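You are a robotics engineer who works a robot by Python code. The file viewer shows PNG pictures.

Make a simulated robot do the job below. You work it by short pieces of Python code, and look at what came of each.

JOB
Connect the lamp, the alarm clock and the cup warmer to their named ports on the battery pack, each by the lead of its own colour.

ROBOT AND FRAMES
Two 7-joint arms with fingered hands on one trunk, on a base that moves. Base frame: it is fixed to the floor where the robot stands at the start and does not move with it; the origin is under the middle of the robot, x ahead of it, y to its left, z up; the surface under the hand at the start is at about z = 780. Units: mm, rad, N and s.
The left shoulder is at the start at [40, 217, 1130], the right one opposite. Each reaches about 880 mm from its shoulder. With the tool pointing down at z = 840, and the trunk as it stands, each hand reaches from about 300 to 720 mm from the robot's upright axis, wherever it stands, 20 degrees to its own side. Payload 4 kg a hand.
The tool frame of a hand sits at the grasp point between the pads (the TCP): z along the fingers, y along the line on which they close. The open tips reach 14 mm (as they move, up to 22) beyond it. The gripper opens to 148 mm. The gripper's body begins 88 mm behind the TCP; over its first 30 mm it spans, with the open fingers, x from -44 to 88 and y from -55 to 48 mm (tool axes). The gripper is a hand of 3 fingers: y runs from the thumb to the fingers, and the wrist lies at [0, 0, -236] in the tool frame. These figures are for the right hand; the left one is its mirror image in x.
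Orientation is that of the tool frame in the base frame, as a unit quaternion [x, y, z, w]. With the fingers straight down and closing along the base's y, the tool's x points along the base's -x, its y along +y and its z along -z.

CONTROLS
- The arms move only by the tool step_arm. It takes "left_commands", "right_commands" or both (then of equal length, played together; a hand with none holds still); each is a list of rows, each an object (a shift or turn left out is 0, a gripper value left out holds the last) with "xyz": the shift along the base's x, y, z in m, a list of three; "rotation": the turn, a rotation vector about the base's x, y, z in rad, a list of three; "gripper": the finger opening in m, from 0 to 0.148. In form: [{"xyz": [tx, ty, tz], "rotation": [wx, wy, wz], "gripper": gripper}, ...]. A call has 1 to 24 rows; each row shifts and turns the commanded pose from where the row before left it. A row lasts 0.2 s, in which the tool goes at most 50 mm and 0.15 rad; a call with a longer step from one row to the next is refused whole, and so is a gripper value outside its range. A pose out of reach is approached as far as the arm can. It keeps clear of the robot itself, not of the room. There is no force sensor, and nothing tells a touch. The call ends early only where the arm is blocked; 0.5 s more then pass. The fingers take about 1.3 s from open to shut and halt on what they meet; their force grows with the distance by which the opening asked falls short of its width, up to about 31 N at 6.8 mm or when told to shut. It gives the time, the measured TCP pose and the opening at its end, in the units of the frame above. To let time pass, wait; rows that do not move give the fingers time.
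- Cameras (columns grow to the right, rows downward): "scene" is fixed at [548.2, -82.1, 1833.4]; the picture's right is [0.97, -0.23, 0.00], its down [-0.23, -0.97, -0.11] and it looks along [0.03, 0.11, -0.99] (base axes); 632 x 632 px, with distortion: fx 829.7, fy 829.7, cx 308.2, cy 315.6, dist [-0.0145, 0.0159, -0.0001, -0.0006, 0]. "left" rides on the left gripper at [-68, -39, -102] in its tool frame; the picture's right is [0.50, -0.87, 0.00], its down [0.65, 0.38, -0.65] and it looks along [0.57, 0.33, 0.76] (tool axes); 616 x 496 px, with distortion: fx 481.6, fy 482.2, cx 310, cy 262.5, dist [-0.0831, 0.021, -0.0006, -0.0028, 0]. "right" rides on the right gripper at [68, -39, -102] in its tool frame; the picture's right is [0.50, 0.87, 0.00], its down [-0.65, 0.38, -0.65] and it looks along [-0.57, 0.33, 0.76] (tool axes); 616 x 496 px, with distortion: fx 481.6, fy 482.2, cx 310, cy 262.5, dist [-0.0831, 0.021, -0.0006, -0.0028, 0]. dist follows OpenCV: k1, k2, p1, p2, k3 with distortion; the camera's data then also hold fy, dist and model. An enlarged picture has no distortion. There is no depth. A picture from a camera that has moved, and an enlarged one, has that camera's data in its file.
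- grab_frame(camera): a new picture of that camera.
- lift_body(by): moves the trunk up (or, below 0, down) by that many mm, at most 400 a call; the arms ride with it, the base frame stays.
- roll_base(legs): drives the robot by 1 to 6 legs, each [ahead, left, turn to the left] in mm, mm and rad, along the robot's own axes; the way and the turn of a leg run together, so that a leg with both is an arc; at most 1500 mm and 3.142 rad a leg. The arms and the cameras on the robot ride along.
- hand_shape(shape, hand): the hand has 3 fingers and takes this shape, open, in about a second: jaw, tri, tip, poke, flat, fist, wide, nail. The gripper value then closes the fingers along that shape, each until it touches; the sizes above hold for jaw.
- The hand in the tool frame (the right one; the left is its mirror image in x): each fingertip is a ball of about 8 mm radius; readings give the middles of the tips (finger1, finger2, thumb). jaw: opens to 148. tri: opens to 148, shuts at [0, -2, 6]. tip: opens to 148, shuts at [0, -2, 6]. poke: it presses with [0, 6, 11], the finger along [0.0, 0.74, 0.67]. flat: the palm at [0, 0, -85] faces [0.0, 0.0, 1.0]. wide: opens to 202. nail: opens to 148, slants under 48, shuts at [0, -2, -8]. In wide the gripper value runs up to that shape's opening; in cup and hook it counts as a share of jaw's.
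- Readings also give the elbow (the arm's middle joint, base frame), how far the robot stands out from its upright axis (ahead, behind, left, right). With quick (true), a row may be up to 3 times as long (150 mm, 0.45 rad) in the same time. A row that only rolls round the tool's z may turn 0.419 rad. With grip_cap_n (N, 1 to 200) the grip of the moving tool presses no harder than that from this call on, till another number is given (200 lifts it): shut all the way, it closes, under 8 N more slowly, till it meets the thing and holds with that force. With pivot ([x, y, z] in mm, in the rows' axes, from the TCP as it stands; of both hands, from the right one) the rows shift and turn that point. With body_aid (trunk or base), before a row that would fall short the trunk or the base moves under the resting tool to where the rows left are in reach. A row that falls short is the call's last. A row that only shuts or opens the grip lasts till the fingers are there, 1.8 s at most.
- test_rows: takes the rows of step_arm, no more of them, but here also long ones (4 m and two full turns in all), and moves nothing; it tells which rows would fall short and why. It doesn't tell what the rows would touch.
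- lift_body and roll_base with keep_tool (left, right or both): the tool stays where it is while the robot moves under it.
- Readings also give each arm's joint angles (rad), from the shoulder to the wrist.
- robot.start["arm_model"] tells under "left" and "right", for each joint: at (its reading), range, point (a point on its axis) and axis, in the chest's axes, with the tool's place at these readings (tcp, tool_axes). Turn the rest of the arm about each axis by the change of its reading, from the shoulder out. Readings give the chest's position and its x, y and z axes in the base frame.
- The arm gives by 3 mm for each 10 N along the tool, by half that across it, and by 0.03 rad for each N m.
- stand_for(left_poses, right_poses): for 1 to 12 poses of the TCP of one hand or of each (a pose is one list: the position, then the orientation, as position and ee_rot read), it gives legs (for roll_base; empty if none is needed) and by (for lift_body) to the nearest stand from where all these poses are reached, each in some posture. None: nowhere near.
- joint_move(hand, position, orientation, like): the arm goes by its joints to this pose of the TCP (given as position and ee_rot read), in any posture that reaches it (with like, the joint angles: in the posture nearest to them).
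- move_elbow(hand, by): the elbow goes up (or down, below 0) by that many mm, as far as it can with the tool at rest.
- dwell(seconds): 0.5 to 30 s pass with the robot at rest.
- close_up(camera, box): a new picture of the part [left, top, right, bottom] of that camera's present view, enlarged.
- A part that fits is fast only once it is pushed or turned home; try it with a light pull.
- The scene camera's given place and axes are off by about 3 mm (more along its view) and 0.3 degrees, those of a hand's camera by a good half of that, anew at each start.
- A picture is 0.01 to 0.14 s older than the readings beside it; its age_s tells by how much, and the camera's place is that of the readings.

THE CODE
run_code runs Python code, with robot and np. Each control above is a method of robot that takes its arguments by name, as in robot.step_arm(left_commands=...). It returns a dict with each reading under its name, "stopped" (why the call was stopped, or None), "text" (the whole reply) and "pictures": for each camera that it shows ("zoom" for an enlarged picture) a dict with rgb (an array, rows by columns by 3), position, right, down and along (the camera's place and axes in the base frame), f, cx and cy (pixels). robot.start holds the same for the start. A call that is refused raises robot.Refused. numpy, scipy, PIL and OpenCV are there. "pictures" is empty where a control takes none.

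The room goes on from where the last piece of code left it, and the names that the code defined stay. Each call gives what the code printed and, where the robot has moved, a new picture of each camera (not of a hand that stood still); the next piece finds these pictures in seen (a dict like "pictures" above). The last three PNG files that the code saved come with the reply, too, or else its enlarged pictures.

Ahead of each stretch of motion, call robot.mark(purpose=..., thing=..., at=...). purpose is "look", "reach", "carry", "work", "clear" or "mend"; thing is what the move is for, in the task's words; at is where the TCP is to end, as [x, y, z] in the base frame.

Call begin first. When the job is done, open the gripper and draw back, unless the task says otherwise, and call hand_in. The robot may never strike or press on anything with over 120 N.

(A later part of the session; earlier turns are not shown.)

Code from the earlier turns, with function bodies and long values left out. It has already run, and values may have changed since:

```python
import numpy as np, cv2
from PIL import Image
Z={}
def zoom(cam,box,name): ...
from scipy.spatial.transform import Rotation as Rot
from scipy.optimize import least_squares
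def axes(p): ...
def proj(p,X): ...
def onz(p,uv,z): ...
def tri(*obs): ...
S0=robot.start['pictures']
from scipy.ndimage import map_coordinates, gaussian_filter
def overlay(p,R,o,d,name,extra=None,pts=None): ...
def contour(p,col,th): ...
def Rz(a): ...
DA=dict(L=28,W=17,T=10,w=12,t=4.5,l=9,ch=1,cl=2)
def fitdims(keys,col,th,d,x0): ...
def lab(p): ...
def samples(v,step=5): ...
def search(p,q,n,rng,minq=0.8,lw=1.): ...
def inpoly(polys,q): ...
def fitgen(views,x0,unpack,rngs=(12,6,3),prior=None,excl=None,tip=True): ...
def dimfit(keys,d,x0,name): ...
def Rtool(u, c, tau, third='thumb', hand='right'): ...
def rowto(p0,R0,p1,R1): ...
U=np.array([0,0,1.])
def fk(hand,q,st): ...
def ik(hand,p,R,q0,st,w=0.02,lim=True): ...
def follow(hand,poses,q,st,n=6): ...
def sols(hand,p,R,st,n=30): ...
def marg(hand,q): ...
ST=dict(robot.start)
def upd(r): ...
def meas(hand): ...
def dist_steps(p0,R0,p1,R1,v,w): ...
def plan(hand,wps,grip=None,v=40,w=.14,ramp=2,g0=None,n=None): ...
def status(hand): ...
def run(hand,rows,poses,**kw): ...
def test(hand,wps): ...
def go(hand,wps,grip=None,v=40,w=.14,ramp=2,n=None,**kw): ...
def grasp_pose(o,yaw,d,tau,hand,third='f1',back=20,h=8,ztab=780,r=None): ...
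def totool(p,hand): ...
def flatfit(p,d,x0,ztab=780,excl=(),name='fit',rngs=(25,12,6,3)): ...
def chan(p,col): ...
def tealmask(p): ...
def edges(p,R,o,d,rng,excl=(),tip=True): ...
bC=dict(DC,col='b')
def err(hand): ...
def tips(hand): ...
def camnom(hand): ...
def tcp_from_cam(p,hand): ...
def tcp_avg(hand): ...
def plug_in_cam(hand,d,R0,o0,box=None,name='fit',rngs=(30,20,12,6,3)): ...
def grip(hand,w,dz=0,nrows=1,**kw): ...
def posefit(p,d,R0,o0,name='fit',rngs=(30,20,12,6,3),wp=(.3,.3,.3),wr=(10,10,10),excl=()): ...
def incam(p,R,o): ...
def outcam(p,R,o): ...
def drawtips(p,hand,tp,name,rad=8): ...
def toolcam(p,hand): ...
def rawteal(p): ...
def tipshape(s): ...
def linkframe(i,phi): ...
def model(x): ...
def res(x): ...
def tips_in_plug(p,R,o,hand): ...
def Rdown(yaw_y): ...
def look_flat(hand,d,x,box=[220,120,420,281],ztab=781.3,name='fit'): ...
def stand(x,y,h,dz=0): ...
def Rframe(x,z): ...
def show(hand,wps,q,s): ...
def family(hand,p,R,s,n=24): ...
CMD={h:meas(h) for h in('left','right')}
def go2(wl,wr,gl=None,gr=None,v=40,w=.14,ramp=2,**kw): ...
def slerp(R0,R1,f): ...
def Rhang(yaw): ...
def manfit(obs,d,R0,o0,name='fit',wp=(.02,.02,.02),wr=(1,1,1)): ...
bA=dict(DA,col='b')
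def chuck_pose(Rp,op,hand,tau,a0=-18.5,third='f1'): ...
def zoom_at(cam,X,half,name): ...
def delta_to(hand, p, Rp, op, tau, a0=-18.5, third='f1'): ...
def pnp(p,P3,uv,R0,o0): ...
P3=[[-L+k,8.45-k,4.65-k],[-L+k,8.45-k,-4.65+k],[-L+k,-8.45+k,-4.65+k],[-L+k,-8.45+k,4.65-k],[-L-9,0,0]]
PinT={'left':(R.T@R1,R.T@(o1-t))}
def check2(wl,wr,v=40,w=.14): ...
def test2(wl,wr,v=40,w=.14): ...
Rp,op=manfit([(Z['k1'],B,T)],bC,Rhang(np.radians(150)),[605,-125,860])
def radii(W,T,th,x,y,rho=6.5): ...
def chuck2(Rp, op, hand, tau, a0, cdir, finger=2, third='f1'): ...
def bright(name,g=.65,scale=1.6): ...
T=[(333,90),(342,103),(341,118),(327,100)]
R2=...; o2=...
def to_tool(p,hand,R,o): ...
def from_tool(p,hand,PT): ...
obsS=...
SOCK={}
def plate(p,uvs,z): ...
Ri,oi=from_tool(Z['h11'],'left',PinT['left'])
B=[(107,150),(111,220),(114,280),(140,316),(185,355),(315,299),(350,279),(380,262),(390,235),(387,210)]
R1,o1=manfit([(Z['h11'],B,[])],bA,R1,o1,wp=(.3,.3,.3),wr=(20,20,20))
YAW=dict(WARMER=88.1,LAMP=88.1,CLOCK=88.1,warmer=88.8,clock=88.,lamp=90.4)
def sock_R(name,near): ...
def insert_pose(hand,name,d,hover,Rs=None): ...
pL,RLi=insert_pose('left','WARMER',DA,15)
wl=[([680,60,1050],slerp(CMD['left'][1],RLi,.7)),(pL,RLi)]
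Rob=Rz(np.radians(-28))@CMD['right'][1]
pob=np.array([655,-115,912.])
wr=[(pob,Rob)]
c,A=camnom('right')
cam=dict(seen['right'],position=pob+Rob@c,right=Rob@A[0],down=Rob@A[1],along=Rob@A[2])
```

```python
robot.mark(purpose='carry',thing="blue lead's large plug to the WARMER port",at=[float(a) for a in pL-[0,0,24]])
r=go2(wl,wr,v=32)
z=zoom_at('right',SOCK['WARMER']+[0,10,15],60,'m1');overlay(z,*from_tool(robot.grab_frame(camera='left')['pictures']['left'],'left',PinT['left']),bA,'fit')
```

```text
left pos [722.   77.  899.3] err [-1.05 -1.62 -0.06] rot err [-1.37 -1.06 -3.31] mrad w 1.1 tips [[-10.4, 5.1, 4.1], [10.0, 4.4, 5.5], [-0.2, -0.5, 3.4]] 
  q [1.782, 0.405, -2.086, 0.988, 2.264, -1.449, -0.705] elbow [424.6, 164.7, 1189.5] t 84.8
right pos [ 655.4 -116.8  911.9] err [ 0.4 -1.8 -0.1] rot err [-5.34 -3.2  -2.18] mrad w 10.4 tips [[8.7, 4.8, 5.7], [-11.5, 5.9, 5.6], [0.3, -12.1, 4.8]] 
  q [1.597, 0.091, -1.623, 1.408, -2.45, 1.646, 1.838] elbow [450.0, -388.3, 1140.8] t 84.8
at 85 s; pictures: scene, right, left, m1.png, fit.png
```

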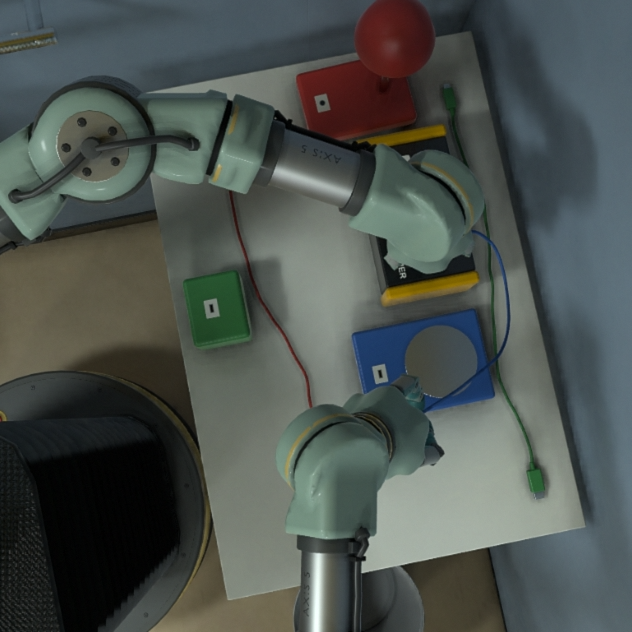

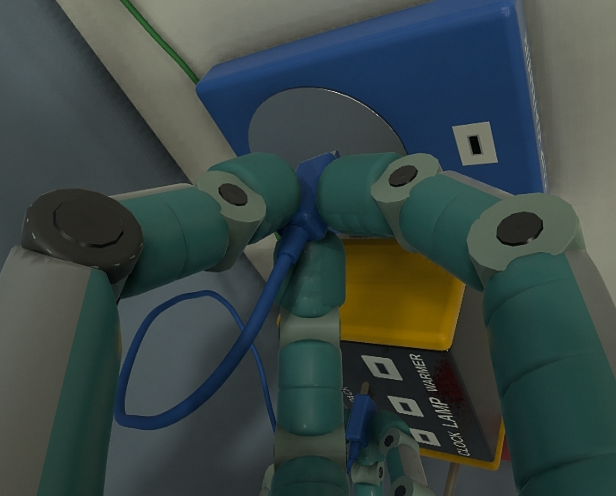

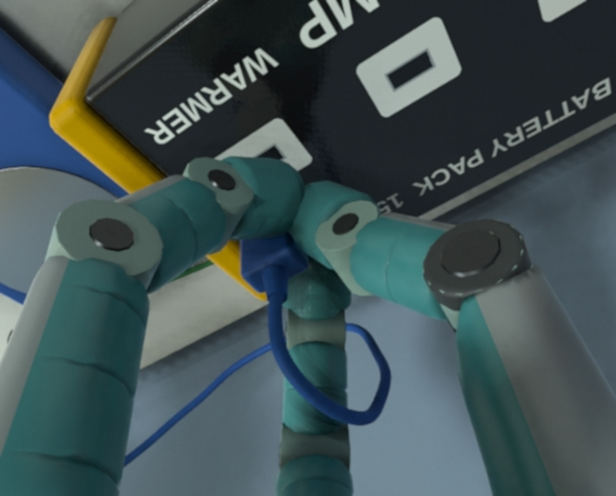

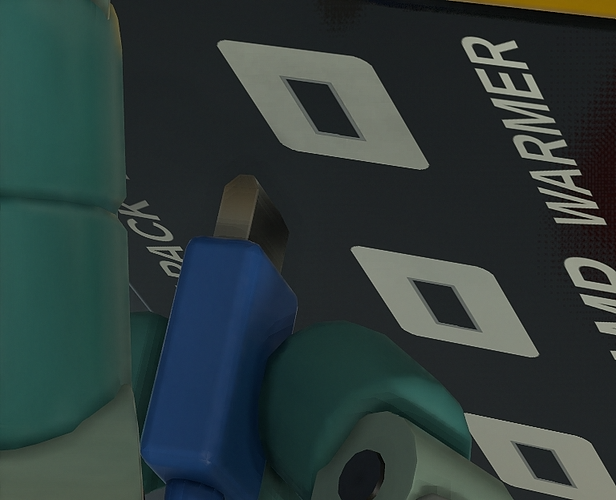

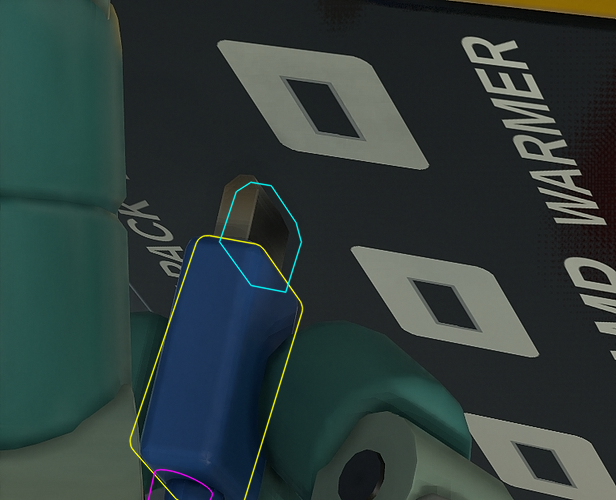

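```python
# regularised port positions (equal pitch on one line)
ax=np.array([np.cos(np.radians(88.3)),np.sin(np.radians(88.3)),0]);mid=np.array([724.2,122.2,855.])
PITCH=55.
for k,s in(('WARMER',-1),('LAMP',0),('CLOCK',1)):SOCK[k]=mid+s*PITCH*ax;YAW[k]=88.3
RECT=dict(pack=[(20.7,28.2,3),(5.6,13.2,.7)],dev=[(16.1,22.1,1),(3.63,9.7,.6)],lamp=[(16.1,22.1,1)])
def rect_pts(name):
    kind='pack' if name.isupper() else 'lamp' if name=='lamp' else 'dev';R=Rz(np.radians(YAW[name]-90));out=[]
    for j,(a,b,m) in enumerate(RECT[kind]):
        sg=1 if j==0 else -1
        for s in(-1,1):
            for t in np.linspace(-b/2+m,b/2-m,10):out.append(([s*a/2,t,0],[s,0,0],sg))
            for t in np.linspace(-a/2+m,a/2-m,6):out.append(([t,s*b/2,0],[0,s,0],sg))
    if kind=='lamp':
        for t in np.linspace(0,2*np.pi,24,endpoint=False):n=np.array([np.cos(t),np.sin(t),0]);out.append((3.25*n,n,-1))
    return [(SOCK[name]+R@np.array(P,float),R@np.array(n,float),sg) for P,n,sg in out]
def shifted(p,x):
    Rr=Rot.from_rotvec(x[3:6]/1000).as_matrix();A=axes(p)@Rr.T;q=dict(p);q.update(position=np.array(p['position'])+x[:3],right=A[0],down=A[1],along=A[2]);return q
def register(p,names,name='reg',x0=None,rngs=(22,10,5,3),excl=()):
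    G=gaussian_filter(p['rgb'].astype(float).min(2),1.);H,W_=G.shape;M=[m for n in names for m in rect_pts(n)];tm=tealmask(p)
    P=np.array([m[0] for m in M]);N=np.array([m[1] for m in M]);S=np.array([m[2] for m in M]);Tn=np.cross(N,U)
    x=np.zeros(6) if x0 is None else np.array(x0,float)
    if x0 is None:
        q=proj(p,P);t=proj(p,P+Tn*.1)-q;n=np.c_[t[:,1],-t[:,0]];n/=np.linalg.norm(n,axis=1)[:,None];n*=np.sign(((proj(p,P+N*.1)-q)*n).sum(1))[:,None]
        best=(-1e9,0,0);mpp=np.linalg.norm(P.mean(0)-p['position'])/p['f'];Rg_=int(5/mpp)
        for du in range(-Rg_,Rg_+1,2):
            for dv in range(-Rg_,Rg_+1,2):
                a=q+[du,dv]-3*n;b=q+[du,dv]+3*n;g=(map_coordinates(G,a[:,::-1].T,order=0,mode='nearest')-map_coordinates(G,b[:,::-1].T,order=0,mode='nearest'))*S
                sc=np.clip(g,-20,40).sum()
                if sc>best[0]:best=(sc,du,dv)
        A=axes(p);x[:3]=-(A[0]*best[1]+A[1]*best[2])*mpp;rngs=(7,5,3)
    for rg in rngs:
        c=shifted(p,x);q=proj(c,P);t=proj(c,P+Tn*.1)-q;n=np.c_[t[:,1],-t[:,0]];n/=np.linalg.norm(n,axis=1)[:,None];n*=np.sign(((proj(c,P+N*.1)-q)*n).sum(1))[:,None]
        s=np.arange(-rg,rg+.01,.25);E=[];I=[]
        for i in range(len(P)):
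            Q=q[i]+s[:,None]*n[i]
            if Q.min()<2 or Q[:,0].max()>W_-3 or Q[:,1].max()>H-3 or tm[int(q[i,1]),int(q[i,0])] or inpoly(excl,q[i]):continue
            v=map_coordinates(G,Q[:,::-1].T,order=1);g=-np.gradient(v,.25)*S[i];k=np.argmax(g)
            if g[k]>4 and 0<k<len(s)-1:E.append(Q[k]);I.append(i)
        E=np.array(E)
        f=least_squares(lambda x:np.r_[((proj(shifted(p,x),P[I])-E)*n[I]).sum(1)/1.5,x[:3]/1.8,x[3:]/3.5],x,loss='soft_l1');x=f.x
    c=shifted(p,x);im=p['rgb'].copy()
    for a in proj(c,P[I]):cv2.circle(im,(int(round(a[0])),int(round(a[1]))),1,(255,0,0),-1)
    print('reg',x,'n',len(I),'med',np.median(abs(f.fun[:-6]))*1.5)
    if name:Image.fromarray(im).save(name+'.png')
    return c
cR=register(Z['m1'],['WARMER','LAMP','CLOCK'],'regR')
zoom('left',[200,0,600,322],'m2');cL=register(Z['m2'],['WARMER','LAMP','CLOCK'],'regL')
zoom('left',[215,205,365,326],'m3')
```

```text
reg [ 4.4   5.34 -1.92 -0.53  3.63  1.38] n 179 med 1.0555457984672685
m2 (500, 616, 3) {'position': array([644.7, 116. , 992.2]), 'right': array([0.55, 0.82, 0.13]), 'down': array([ 0.52, -0.46,  0.72]), 'along': array([ 0.65, -0.33, -0.69]), 'f': 707.0, 'cx': 164.9, 'cy': 407.9, 'age_s': 0.024}
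reg [ 0.03  0.53 -0.53 -0.03  3.44  5.24] n 98 med 0.5335502786458427
m3 (500, 616, 3) {'position': array([644.7, 116. , 992.2]), 'right': array([0.55, 0.82, 0.13]), 'down': array([ 0.52, -0.46,  0.72]), 'along': array([ 0.65, -0.33, -0.69]), 'f': 1971.6, 'cx': 389.9, 'cy': 237.9, 'age_s': 0.024}
at 85 s; pictures: m2.png, regL.png, m3.png
```

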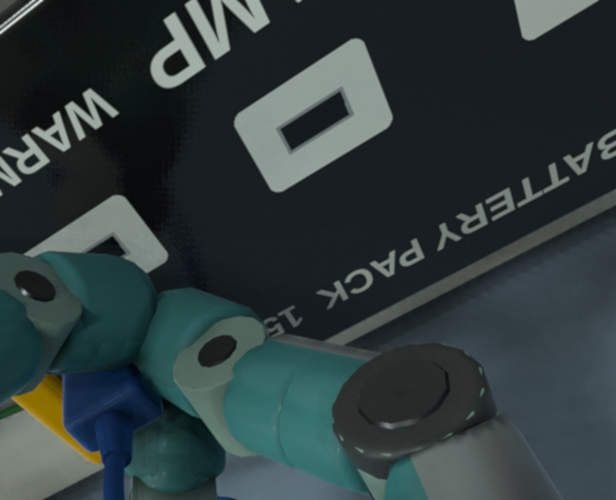

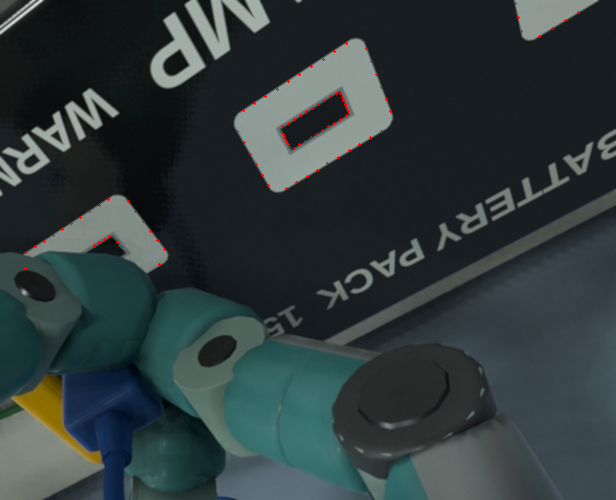

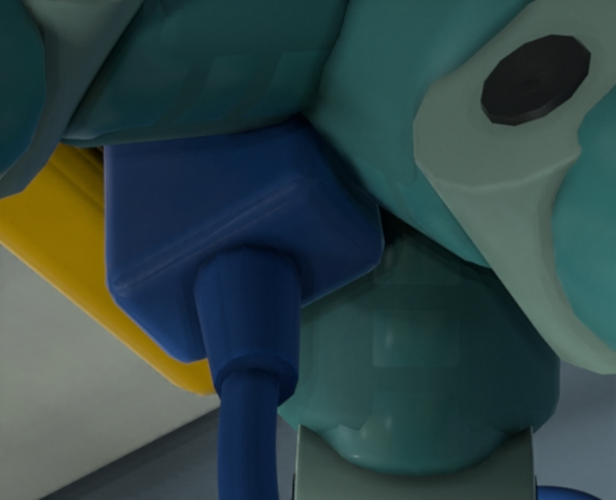

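```python
def likecam(c,p): q=dict(p);q.update({k:c[k] for k in('position','right','down','along')});return q
B1=[(193,240),(220,238),(255,243),(275,268),(297,300),(294,330),(186,262),(172,320),(155,390),(142,450),(150,470),(165,487)]
T1=[(237,177),(253,177),(225,190),(217,225),(270,200),(288,230),(285,255)]
B3=[(103,150),(105,220),(107,285),(135,321),(178,361),(305,306),(340,287),(375,269),(384,240),(381,212)]
Ri,oi=from_tool(Z['m3'],'left',PinT['left'])
R1,o1=manfit([(cR,B1,T1),(likecam(cL,Z['m3']),B3,[])],bA,Ri,oi)
def report(R,o,name,d):
    Rs=sock_R(name,R);print('tip - socket',o+R[:,0]*d['l']-SOCK[name],'rot needed deg',np.degrees(Rot.from_matrix(Rs@R.T).as_rotvec()))
report(R1,o1,'WARMER',DA)
Ra,oa=manfit([(cR,B1,T1)],bA,Ri,oi,name='fit2');report(Ra,oa,'WARMER',DA)
Image.open('regR.png').save('regR2.png')
```

```text
o [725.45  65.92 877.98] axis [ 0.07 -0.04 -1.  ] c [-0.99  0.08 -0.08] yaw c deg 175.2 rms 1.03 sd [0.06 0.12 0.06 0.77 0.33 0.57]
tip - socket [ 3.54 -1.71 14.11] rot needed deg [2.46 4.3  3.21]
o [724.42  64.09 878.8 ] axis [ 0.08 -0.04 -1.  ] c [-0.99  0.08 -0.09] yaw c deg 175.7 rms 0.87 sd [0.56 1.21 0.64 1.51 1.01 1.79]
tip - socket [ 2.59 -3.49 14.94] rot needed deg [2.19 4.78 2.7 ]
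at 85 s; pictures: fit.png, fit2.png, regR2.png
```

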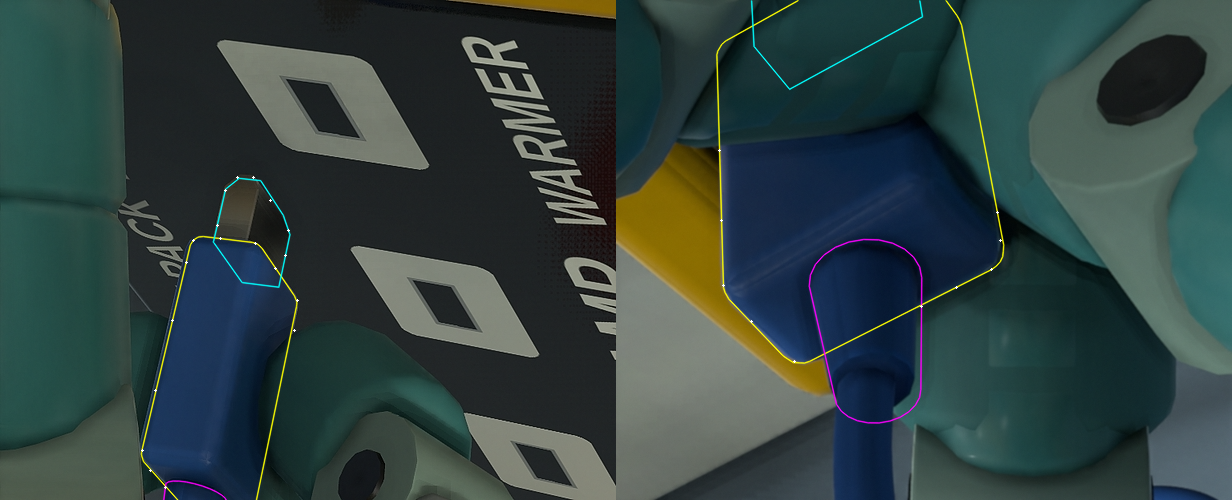

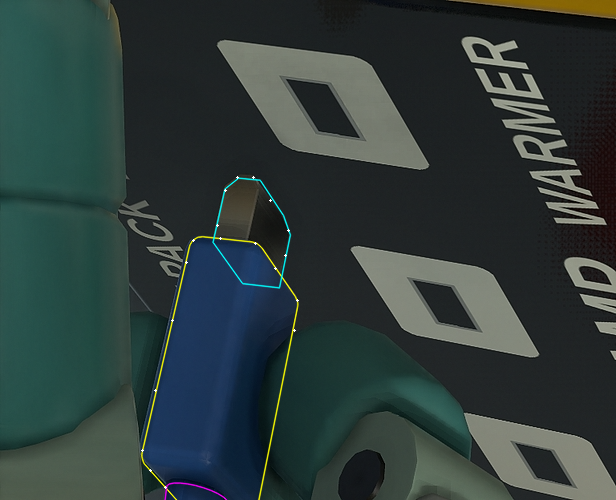

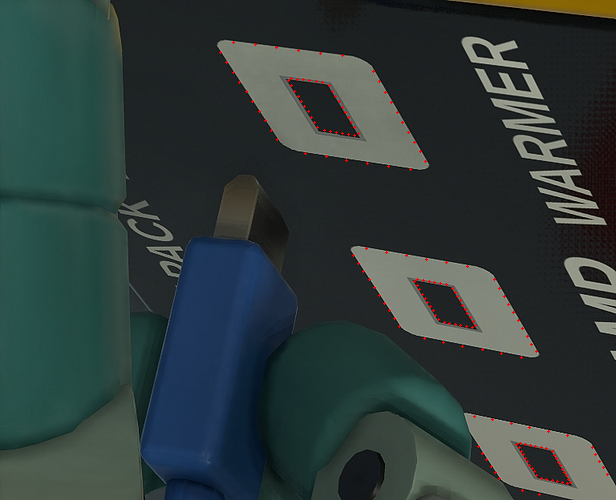

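```python
def align_target(hand,R,o,name,d,hover,rot=1.,off=(0,0)):
    Rs=sock_R(name,R);dR=Rot.from_rotvec(Rot.from_matrix(Rs@R.T).as_rotvec()*rot).as_matrix()
    tip=o+R[:,0]*d['l'];tgt=SOCK[name]+[off[0],off[1],hover];p,Rc=CMD[hand]
    return tgt+dR@(p-tip),dR@Rc,dR@R,tgt-dR@R[:,0]*d['l']
p_,R_,Re,oe=align_target('left',R1,o1,'WARMER',DA,3)
r=go('left',[(p_,R_)],v=6,w=.04,ramp=1)
z=zoom_at('right',SOCK['WARMER']+[0,10,12],52,'m1');cR=register(Z['m1'],['WARMER','LAMP'],None);overlay(cR,Re,oe,bA,'fit')
zoom('left',[200,0,600,322],'m2');cL=register(Z['m2'],['WARMER','LAMP','CLOCK'],None)
zoom('left',[215,205,365,326],'m3');a=overlay(likecam(cL,Z['m3']),Re,oe,bA,None);b=overlay(cR,Re,oe,bA,None)
Image.fromarray(np.hstack([Z['m1']['rgb'],Z['m3']['rgb']])).save('raw.png');Image.fromarray(np.hstack([b,a])).save('fit.png');Image.fromarray(Z['m1']['rgb']).save('m1.png')
```

```text
left pos [722.5  77.9 889.4] err [ 1.38 -0.99  0.45] rot err [-5.67  2.72 -1.47] mrad w 1.0 tips [[-10.4, 5.1, 4.1], [10.0, 4.4, 5.5], [-0.2, -0.5, 3.4]] 
  q [1.738, 0.323, -2.094, 0.827, 2.351, -1.574, -0.686] elbow [434.4, 137.1, 1174.9] t 86.6
reg [ 3.65  4.62 -1.82  1.31  5.1  -0.7 ] n 81 med 1.28193466222464
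m2 (500, 616, 3) {'position': array([647.9, 108.2, 988.7]), 'right': array([0.51, 0.85, 0.12]), 'down': array([ 0.6 , -0.46,  0.66]), 'along': array([ 0.61, -0.26, -0.74]), 'f': 707.0, 'cx': 164.9, 'cy': 407.9, 'age_s': 0.022}
reg [ 0.73  0.73  0.3  -1.59  2.07  4.45] n 97 med 0.48911415803915115
m3 (500, 616, 3) {'position': array([647.9, 108.2, 988.7]), 'right': array([0.51, 0.85, 0.12]), 'down': array([ 0.6 , -0.46,  0.66]), 'along': array([ 0.61, -0.26, -0.74]), 'f': 1971.6, 'cx': 389.9, 'cy': 237.9, 'age_s': 0.022}
at 87 s; pictures: scene, left, raw.png, fit.png, m1.png
```

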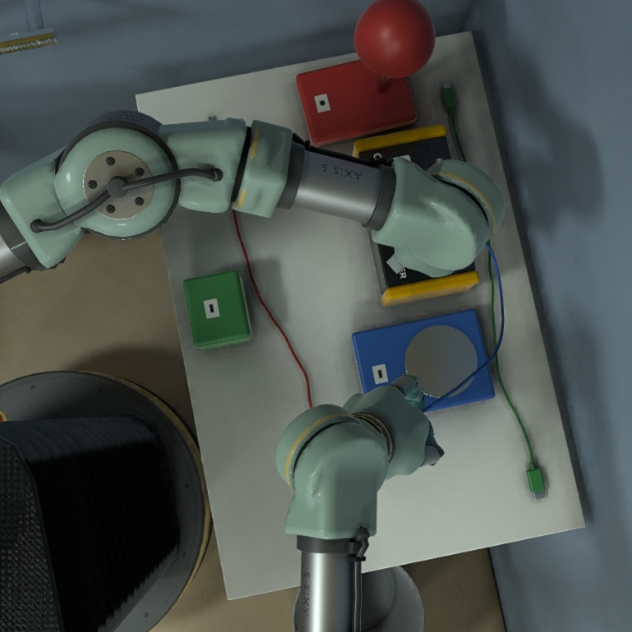

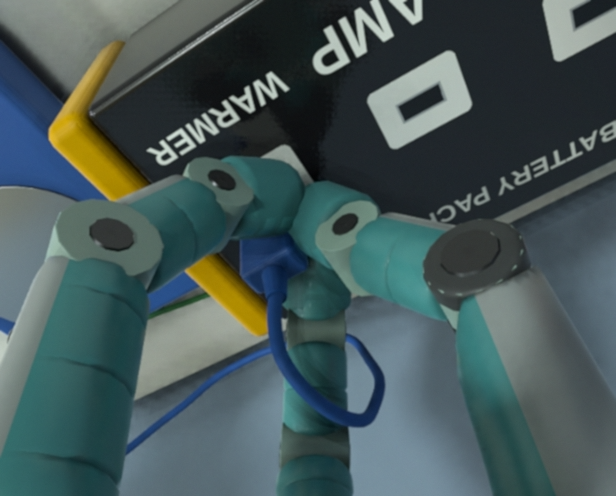

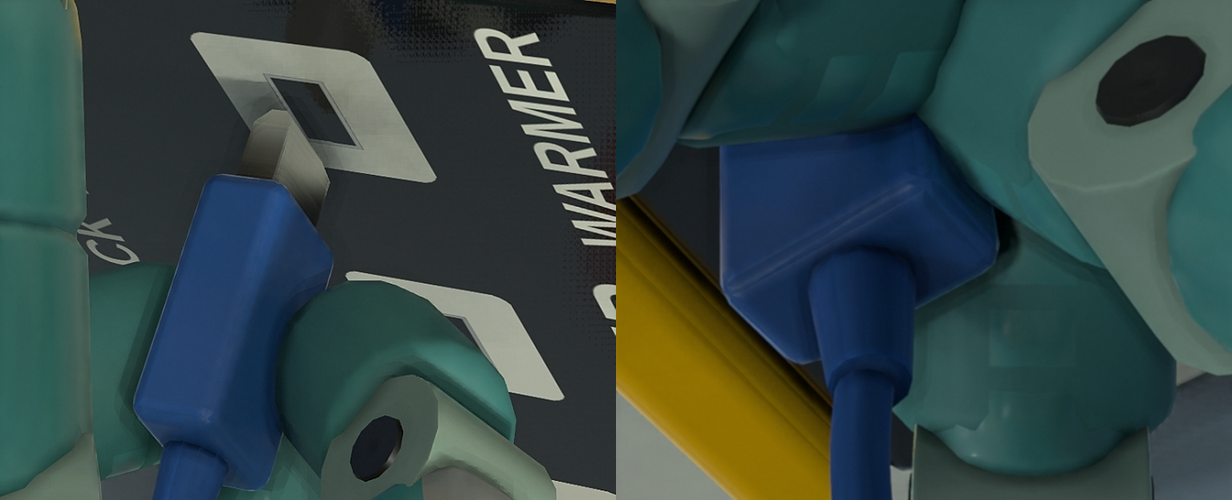

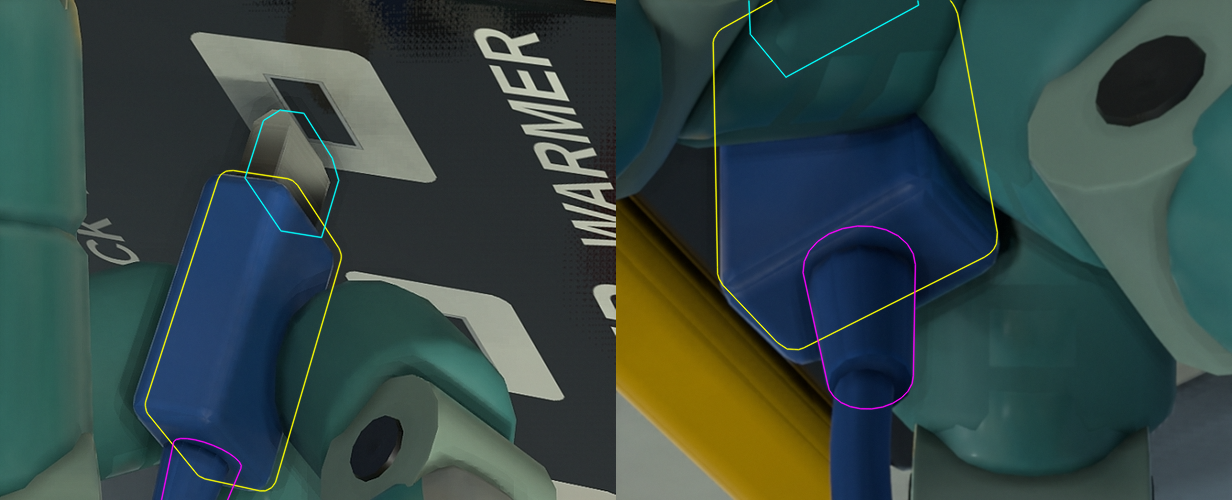

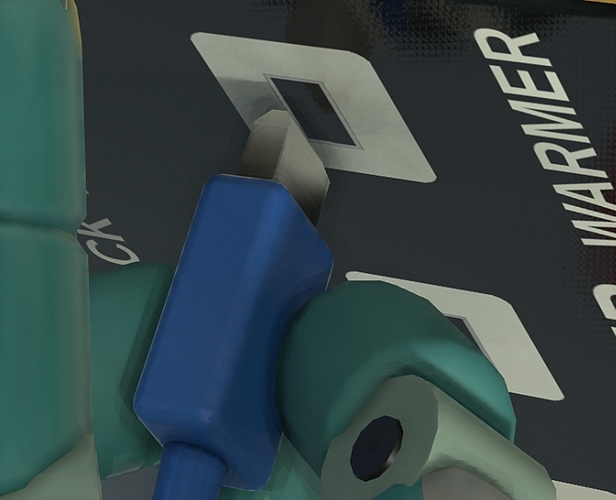

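```python
B1=[(208,177),(240,177),(277,182),(300,210),(330,252),(331,275),(196,208),(175,275),(150,355),(135,405),(150,432),(280,450),(270,482)]
T1=[(270,109),(287,112),(253,122),(245,155),(305,136),(329,178),(322,210)]
R1,o1=manfit([(cR,B1,T1),(likecam(cL,Z['m3']),B3,[])],bA,Re,oe);report(R1,o1,'WARMER',DA)
p_,R_,Re,oe=align_target('left',R1,o1,'WARMER',DA,1.5,rot=.7)
robot.mark(purpose='work',thing="blue lead's large plug into the WARMER port",at=[float(a) for a in p_-[0,0,11]])
r=go('left',[(p_,R_)],v=3,ramp=0)
z=zoom_at('right',SOCK['WARMER']+[0,10,12],52,'m1');cR=register(Z['m1'],['WARMER','LAMP'],None)
Image.fromarray(np.hstack([Z['m1']['rgb'],overlay(cR,Re,oe,bA,None)])).save('m1.png')
```

```text
o [723.43  66.9  867.55] axis [ 0.   -0.01 -1.  ] c [-1.   -0.01 -0.  ] yaw c deg -179.6 rms 1.45 sd [0.07 0.14 0.08 1.06 0.39 0.64]
tip - socket [ 0.89 -0.39  3.65] rot needed deg [ 0.46  0.17 -2.09]
left pos [720.   78.9 886.1] err [-0.6  -0.26 -0.77] rot err [-2.38 -1.88 -3.85] mrad w 1.0 tips [[-10.4, 5.1, 4.1], [10.0, 4.4, 5.5], [-0.2, -0.5, 3.4]] 
  q [1.738, 0.33, -2.093, 0.85, 2.332, -1.564, -0.7] elbow [434.8, 139.2, 1175.2] t 87.9
reg [ 3.12  4.69 -1.9   0.76  2.82 -1.59] n 61 med 1.248223251616519
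at 88 s; pictures: scene, fit.png, m1.png
```

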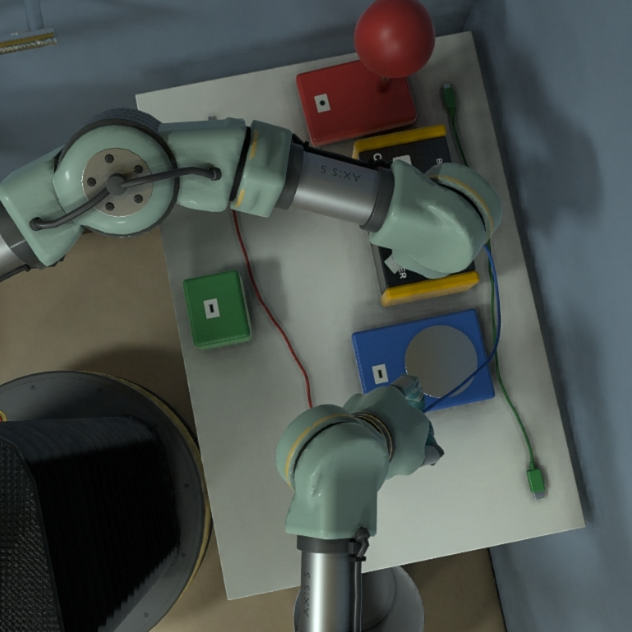

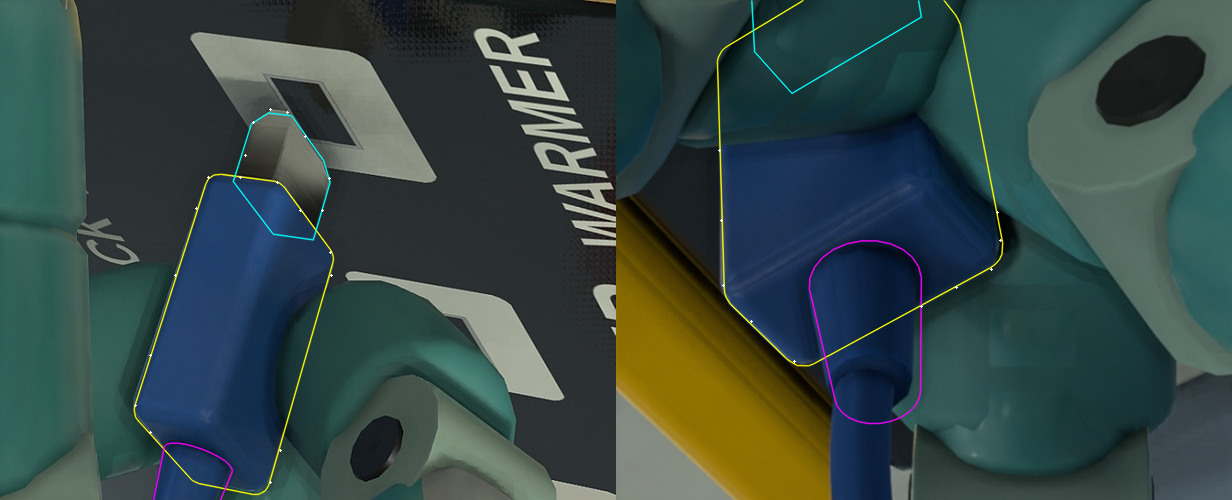

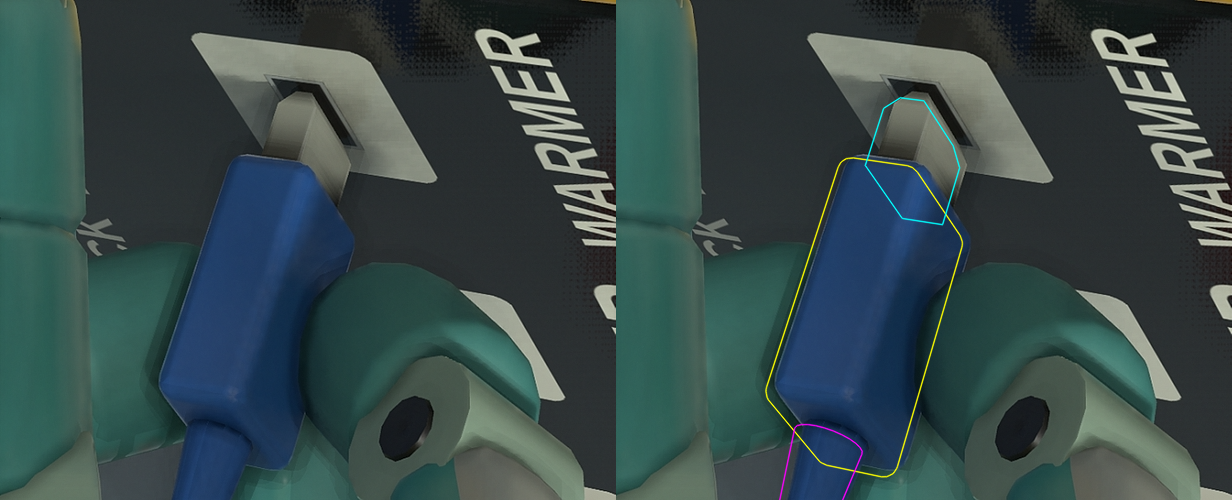

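```python
def push(hand,dxyz,step=2):
    p=CMD[hand][0]+dxyz;return go(hand,[(p,None)],v=step,ramp=0)
r=push('left',np.array([.3,0,-6]))
z=zoom_at('right',SOCK['WARMER']+[0,10,12],52,'m1');cR=register(Z['m1'],['WARMER'],None,x0=[3.5,4.7,-1.9,1,3,-1])
Image.fromarray(np.hstack([Z['m1']['rgb'],overlay(cR,Re,oe-[0,0,6],bA,None)])).save('m1.png')
```

```text
left pos [721.1  78.  881.1] err [ 0.2  -1.16  0.23] rot err [-2.38 -1.88 -3.85] mrad w 0.5 tips [[-7.9, 3.1, 3.6], [8.1, 1.9, 2.9], [-0.7, 1.4, 2.8]] 
  q [1.728, 0.328, -2.091, 0.845, 2.325, -1.555, -0.703] elbow [439.5, 138.2, 1172.9] t 89.2
reg [ 3.65  5.46 -1.82 -0.9   2.13 -0.35] n 42 med 1.323771350797983
at 89 s; pictures: scene, left, m1.png
```

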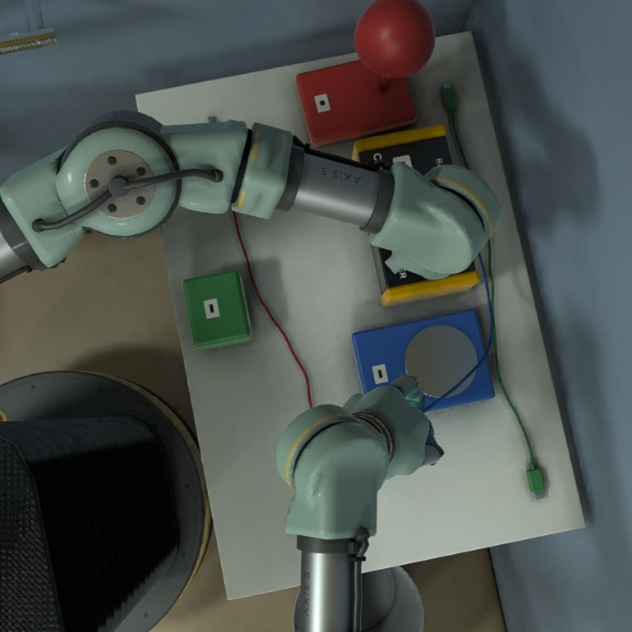

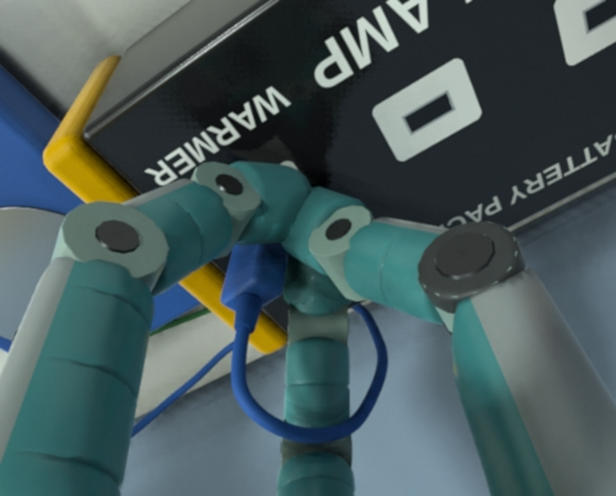

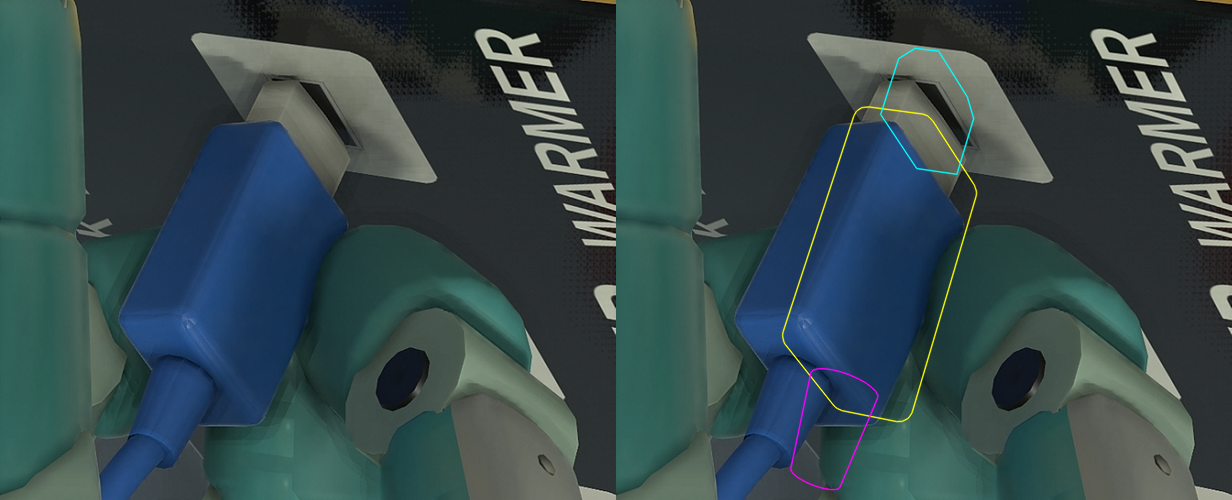

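```python
B1=[(225,124),(250,123),(280,122),(310,170),(345,220),(200,160),(160,240),(121,316),(135,345),(150,363),(215,424),(255,424),(268,410),(290,355)]
T1=[(277,80),(295,80),(262,88),(246,117),(320,116),(349,160),(338,187)]
zoom('left',[180,205,365,354],'m3');zoom('left',[200,0,600,322],'m2');cL=register(Z['m2'],['LAMP','CLOCK'],None)
Ra,oa=manfit([(cR,B1,T1)],bA,Re,oe-[0,0,2],name='fit2');report(Ra,oa,'WARMER',DA)
z=zoom_at('right',SOCK['WARMER']+[0,0,4],26,'m4')
Image.fromarray(np.hstack([Z['m3']['rgb'],overlay(likecam(cL,Z['m3']),Ra,oa,bA,None)])).save('m3.png')
```

```text
m3 (500, 616, 3) {'position': array([648.6, 109.1, 981.4]), 'right': array([0.54, 0.83, 0.13]), 'down': array([ 0.59, -0.48,  0.65]), 'along': array([ 0.6 , -0.27, -0.75]), 'f': 1593.0, 'cx': 432.7, 'cy': 193.2, 'age_s': 0.02}
m2 (500, 616, 3) {'position': array([648.6, 109.1, 981.4]), 'right': array([0.54, 0.83, 0.13]), 'down': array([ 0.59, -0.48,  0.65]), 'along': array([ 0.6 , -0.27, -0.75]), 'f': 707.0, 'cx': 164.9, 'cy': 407.9, 'age_s': 0.02}
reg [ 0.2   1.17 -0.21 -0.17  2.07  4.19] n 84 med 0.42268966403997404
o [725.92  71.13 860.99] axis [ 0.    0.23 -0.97] c [-0.97 -0.24 -0.06] yaw c deg -166.3 rms 1.35 sd [0.59 1.17 0.63 1.86 1.05 1.26]
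tip - socket [ 3.38  5.92 -2.68] rot needed deg [-12.95   1.96 -15.69]
at 89 s; pictures: fit2.png, m4.png, m3.png
```

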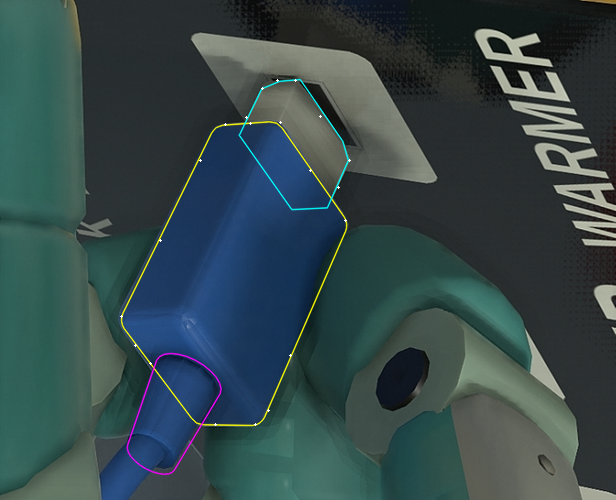

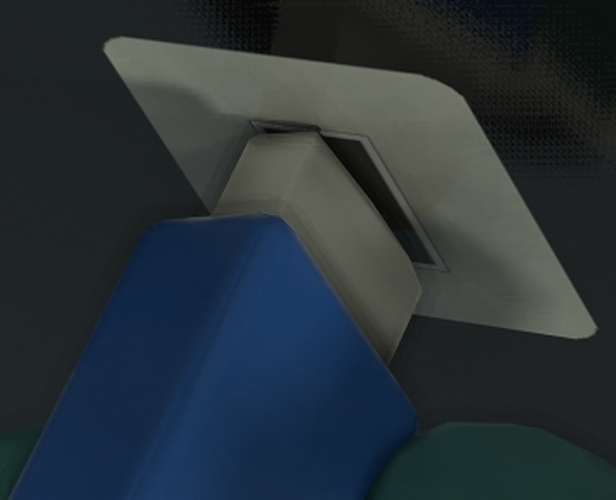

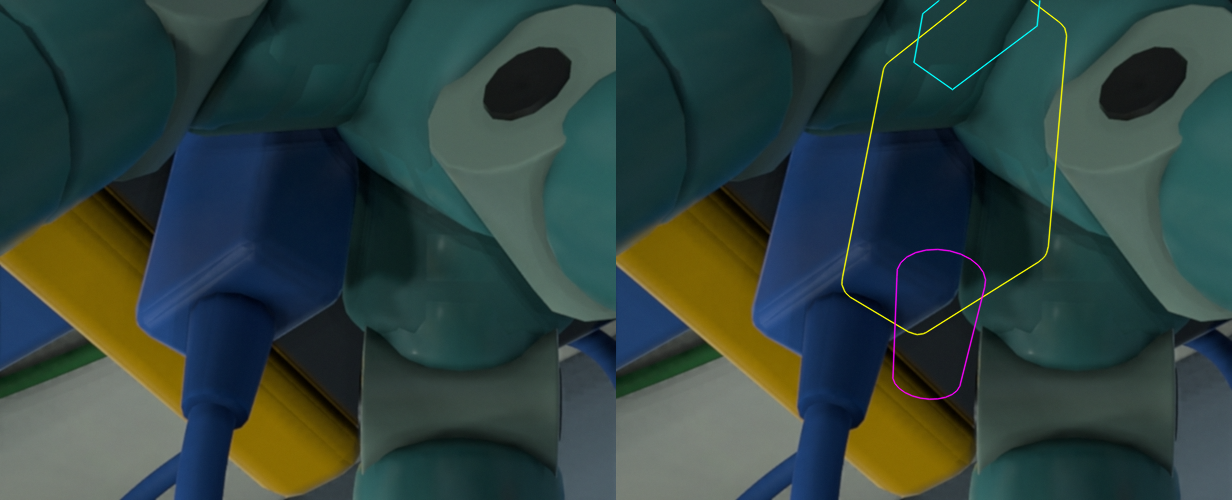

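```python
B3=[(178,145),(160,225),(138,310),(145,328),(180,352),(280,337),(310,318),(340,295),(350,240),(358,180)]
Ra,oa=manfit([(cR,B1,T1),(likecam(cL,Z['m3']),B3,[])],bA,Ra,oa-[3,6,-3],name='fit2');report(Ra,oa,'WARMER',DA)
print(tips_in_plug(likecam(cL,Z['m3']),Ra,oa,'left'))
print('tip corners',np.array([[8.9,sb*4.9,sc*1.4] for sb in(-1,1) for sc in(-1,1)])@Ra.T+oa-SOCK['WARMER'])
```

```text
o [722.75  65.38 863.86] axis [ 0.01  0.26 -0.97] c [-0.97 -0.21 -0.07] yaw c deg -167.7 rms 2.08 sd [0.07 0.1  0.11 0.96 0.48 0.61]
tip - socket [0.3  0.44 0.26] rot needed deg [-14.72   2.71 -14.46]
[[ -8.47 -15.63   5.19]
 [ -9.92 -12.83 -10.56]
 [ -9.43 -15.55  -2.19]]
tip corners [[ 0.57  5.36  1.58]
 [-2.16  4.77  1.38]
 [ 2.77 -3.88 -0.85]
 [ 0.04 -4.47 -1.05]]
at 89 s; pictures: fit2.png
```

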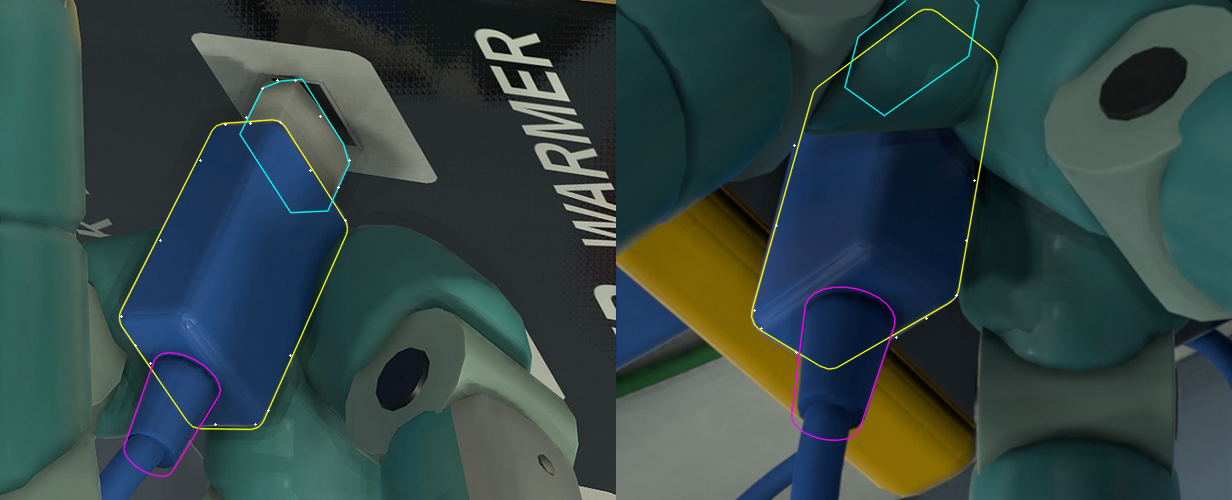

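```python
robot.mark(purpose='mend',thing="blue lead's large plug",at=[721.,68.,888.])
r=grip('left',30)
r=upd(robot.dwell(seconds=.5));status('left')
z=zoom_at('right',SOCK['WARMER']+[0,10,12],52,'m1');cR=register(Z['m1'],['WARMER'],None,x0=[3.5,4.7,-1.9,1,3,-1])
zoom('left',[200,0,600,322],'m2');cL=register(Z['m2'],['LAMP','CLOCK'],None)
zoom('left',[180,150,400,327],'m3')
```

```text
left pos [720.9  78.4 881.2] err [-0.   -0.76  0.33] rot err [-2.38 -1.88 -3.85] mrad w 28.4 tips [[-20.6, 10.5, 6.3], [20.2, 10.7, 5.8], [0.0, -22.5, 5.9]] 
  q [1.728, 0.33, -2.091, 0.846, 2.323, -1.555, -0.703] elbow [435.1, 138.5, 1176.2] t 90.2
left pos [720.9  78.5 881.2] err [-0.   -0.66  0.33] rot err [-2.38 -1.88 -3.85] mrad w 28.9 tips [[-20.6, 10.5, 6.3], [20.2, 10.7, 5.8], [0.0, -22.5, 5.9]] 
  q [1.728, 0.33, -2.091, 0.846, 2.323, -1.555, -0.703] elbow [435.1, 138.5, 1176.2] t 90.7
reg [ 2.18  3.59 -1.15 -0.15  1.04 -1.36] n 42 med 1.0003519799350644
m2 (500, 616, 3) {'position': array([648.4, 109.5, 981.5]), 'right': array([0.54, 0.83, 0.13]), 'down': array([ 0.59, -0.48,  0.65]), 'along': array([ 0.6 , -0.27, -0.75]), 'f': 707.0, 'cx': 164.9, 'cy': 407.9, 'age_s': 0.045}
reg [ 0.15  1.25 -0.33 -0.28  1.93  4.22] n 78 med 0.4973363212944192
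m3 (500, 616, 3) {'position': array([648.4, 109.5, 981.5]), 'right': array([0.54, 0.83, 0.13]), 'down': array([ 0.59, -0.48,  0.65]), 'along': array([ 0.6 , -0.27, -0.75]), 'f': 1337.6, 'cx': 363.6, 'cy': 317.4, 'age_s': 0.045}
at 91 s; pictures: scene, left, m1.png, m2.png, m3.png
```

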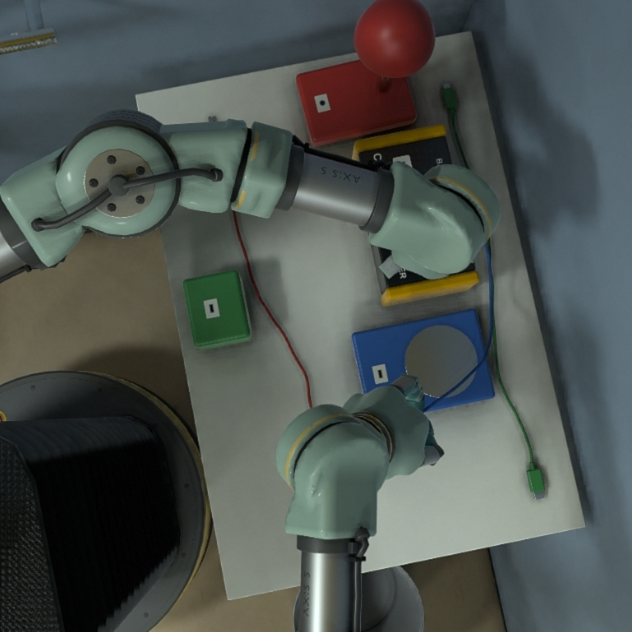

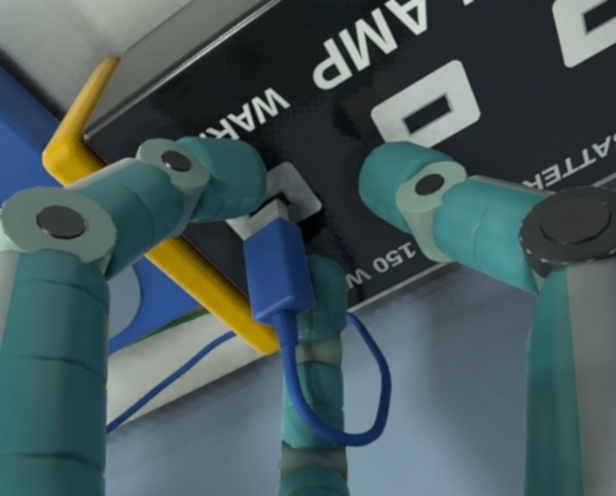

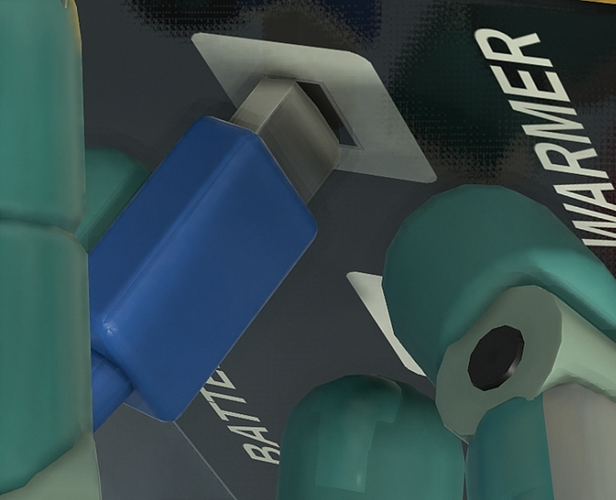

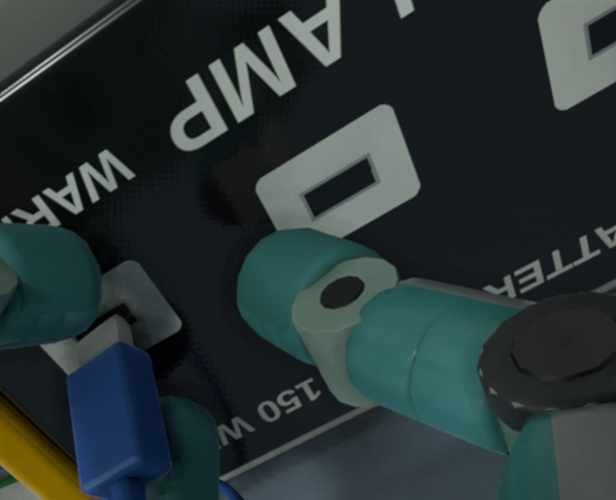

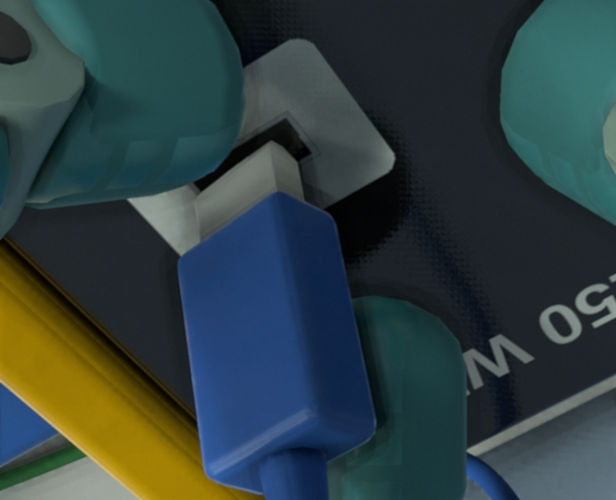

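```python
B1=[(205,117),(230,123),(255,132),(285,177),(315,220),(312,243),(260,310),(215,370),(178,415),(160,420),(135,408),(185,137),(140,190),(100,240)]
T1=[(272,78),(292,80),(255,90),(235,115),(315,112),(340,150),(325,180)]
B3=[(285,194),(305,202),(330,215),(345,280),(360,360),(375,425),(355,447),(335,456),(240,490),(215,484),(203,460),(190,360),(179,270),(190,250),(230,223),(265,199)]
T3=[(272,142),(290,153),(301,175),(235,168),(198,197),(198,230)]
Ra,oa=manfit([(cR,B1,T1),(likecam(cL,Z['m3']),B3,T3)],bA,Ra,oa,name='fit2');report(Ra,oa,'WARMER',DA)
print(tips_in_plug(likecam(cL,Z['m3']),Ra,oa,'left'))
print('tip corners',np.array([[8.9,sb*4.9,sc*1.4] for sb in(-1,1) for sc in(-1,1)])@Ra.T+oa-SOCK['WARMER'])
t,R=tcp_from_cam(cL,'left');print('tcp',t,R,'tips',np.array(ST['left_fingertips'])@R.T+t-SOCK['WARMER'],'rear',oa-20*Ra[:,0]-SOCK['WARMER'])
```

```text
o [725.23  65.54 863.86] axis [-0.29  0.13 -0.95] c [-0.94 -0.22  0.26] yaw c deg -166.6 rms 1.59 sd [0.06 0.05 0.05 1.21 0.45 0.45]
tip - socket [ 0.05 -0.49  0.43] rot needed deg [ -9.79 -16.09 -13.47]
[[  0.77 -10.87  23.41]
 [-14.29  -2.12 -13.49]
 [ -6.4  -38.66  -2.85]]
tip corners [[ 0.5   4.55  1.  ]
 [-2.13  3.93  1.73]
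 [ 2.24 -4.91 -0.87]
 [-0.39 -5.53 -0.14]]
tcp [721.62  79.67 879.96] [[ 1.   -0.04  0.07]
 [-0.05 -0.99  0.11]
 [ 0.06 -0.11 -0.99]] tips [[-21.48   3.68  16.27]
 [ 19.15   1.48  19.29]
 [  0.36  35.43  21.57]] rear [ 8.52 -4.35 27.79]
at 91 s; pictures: fit2.png
```

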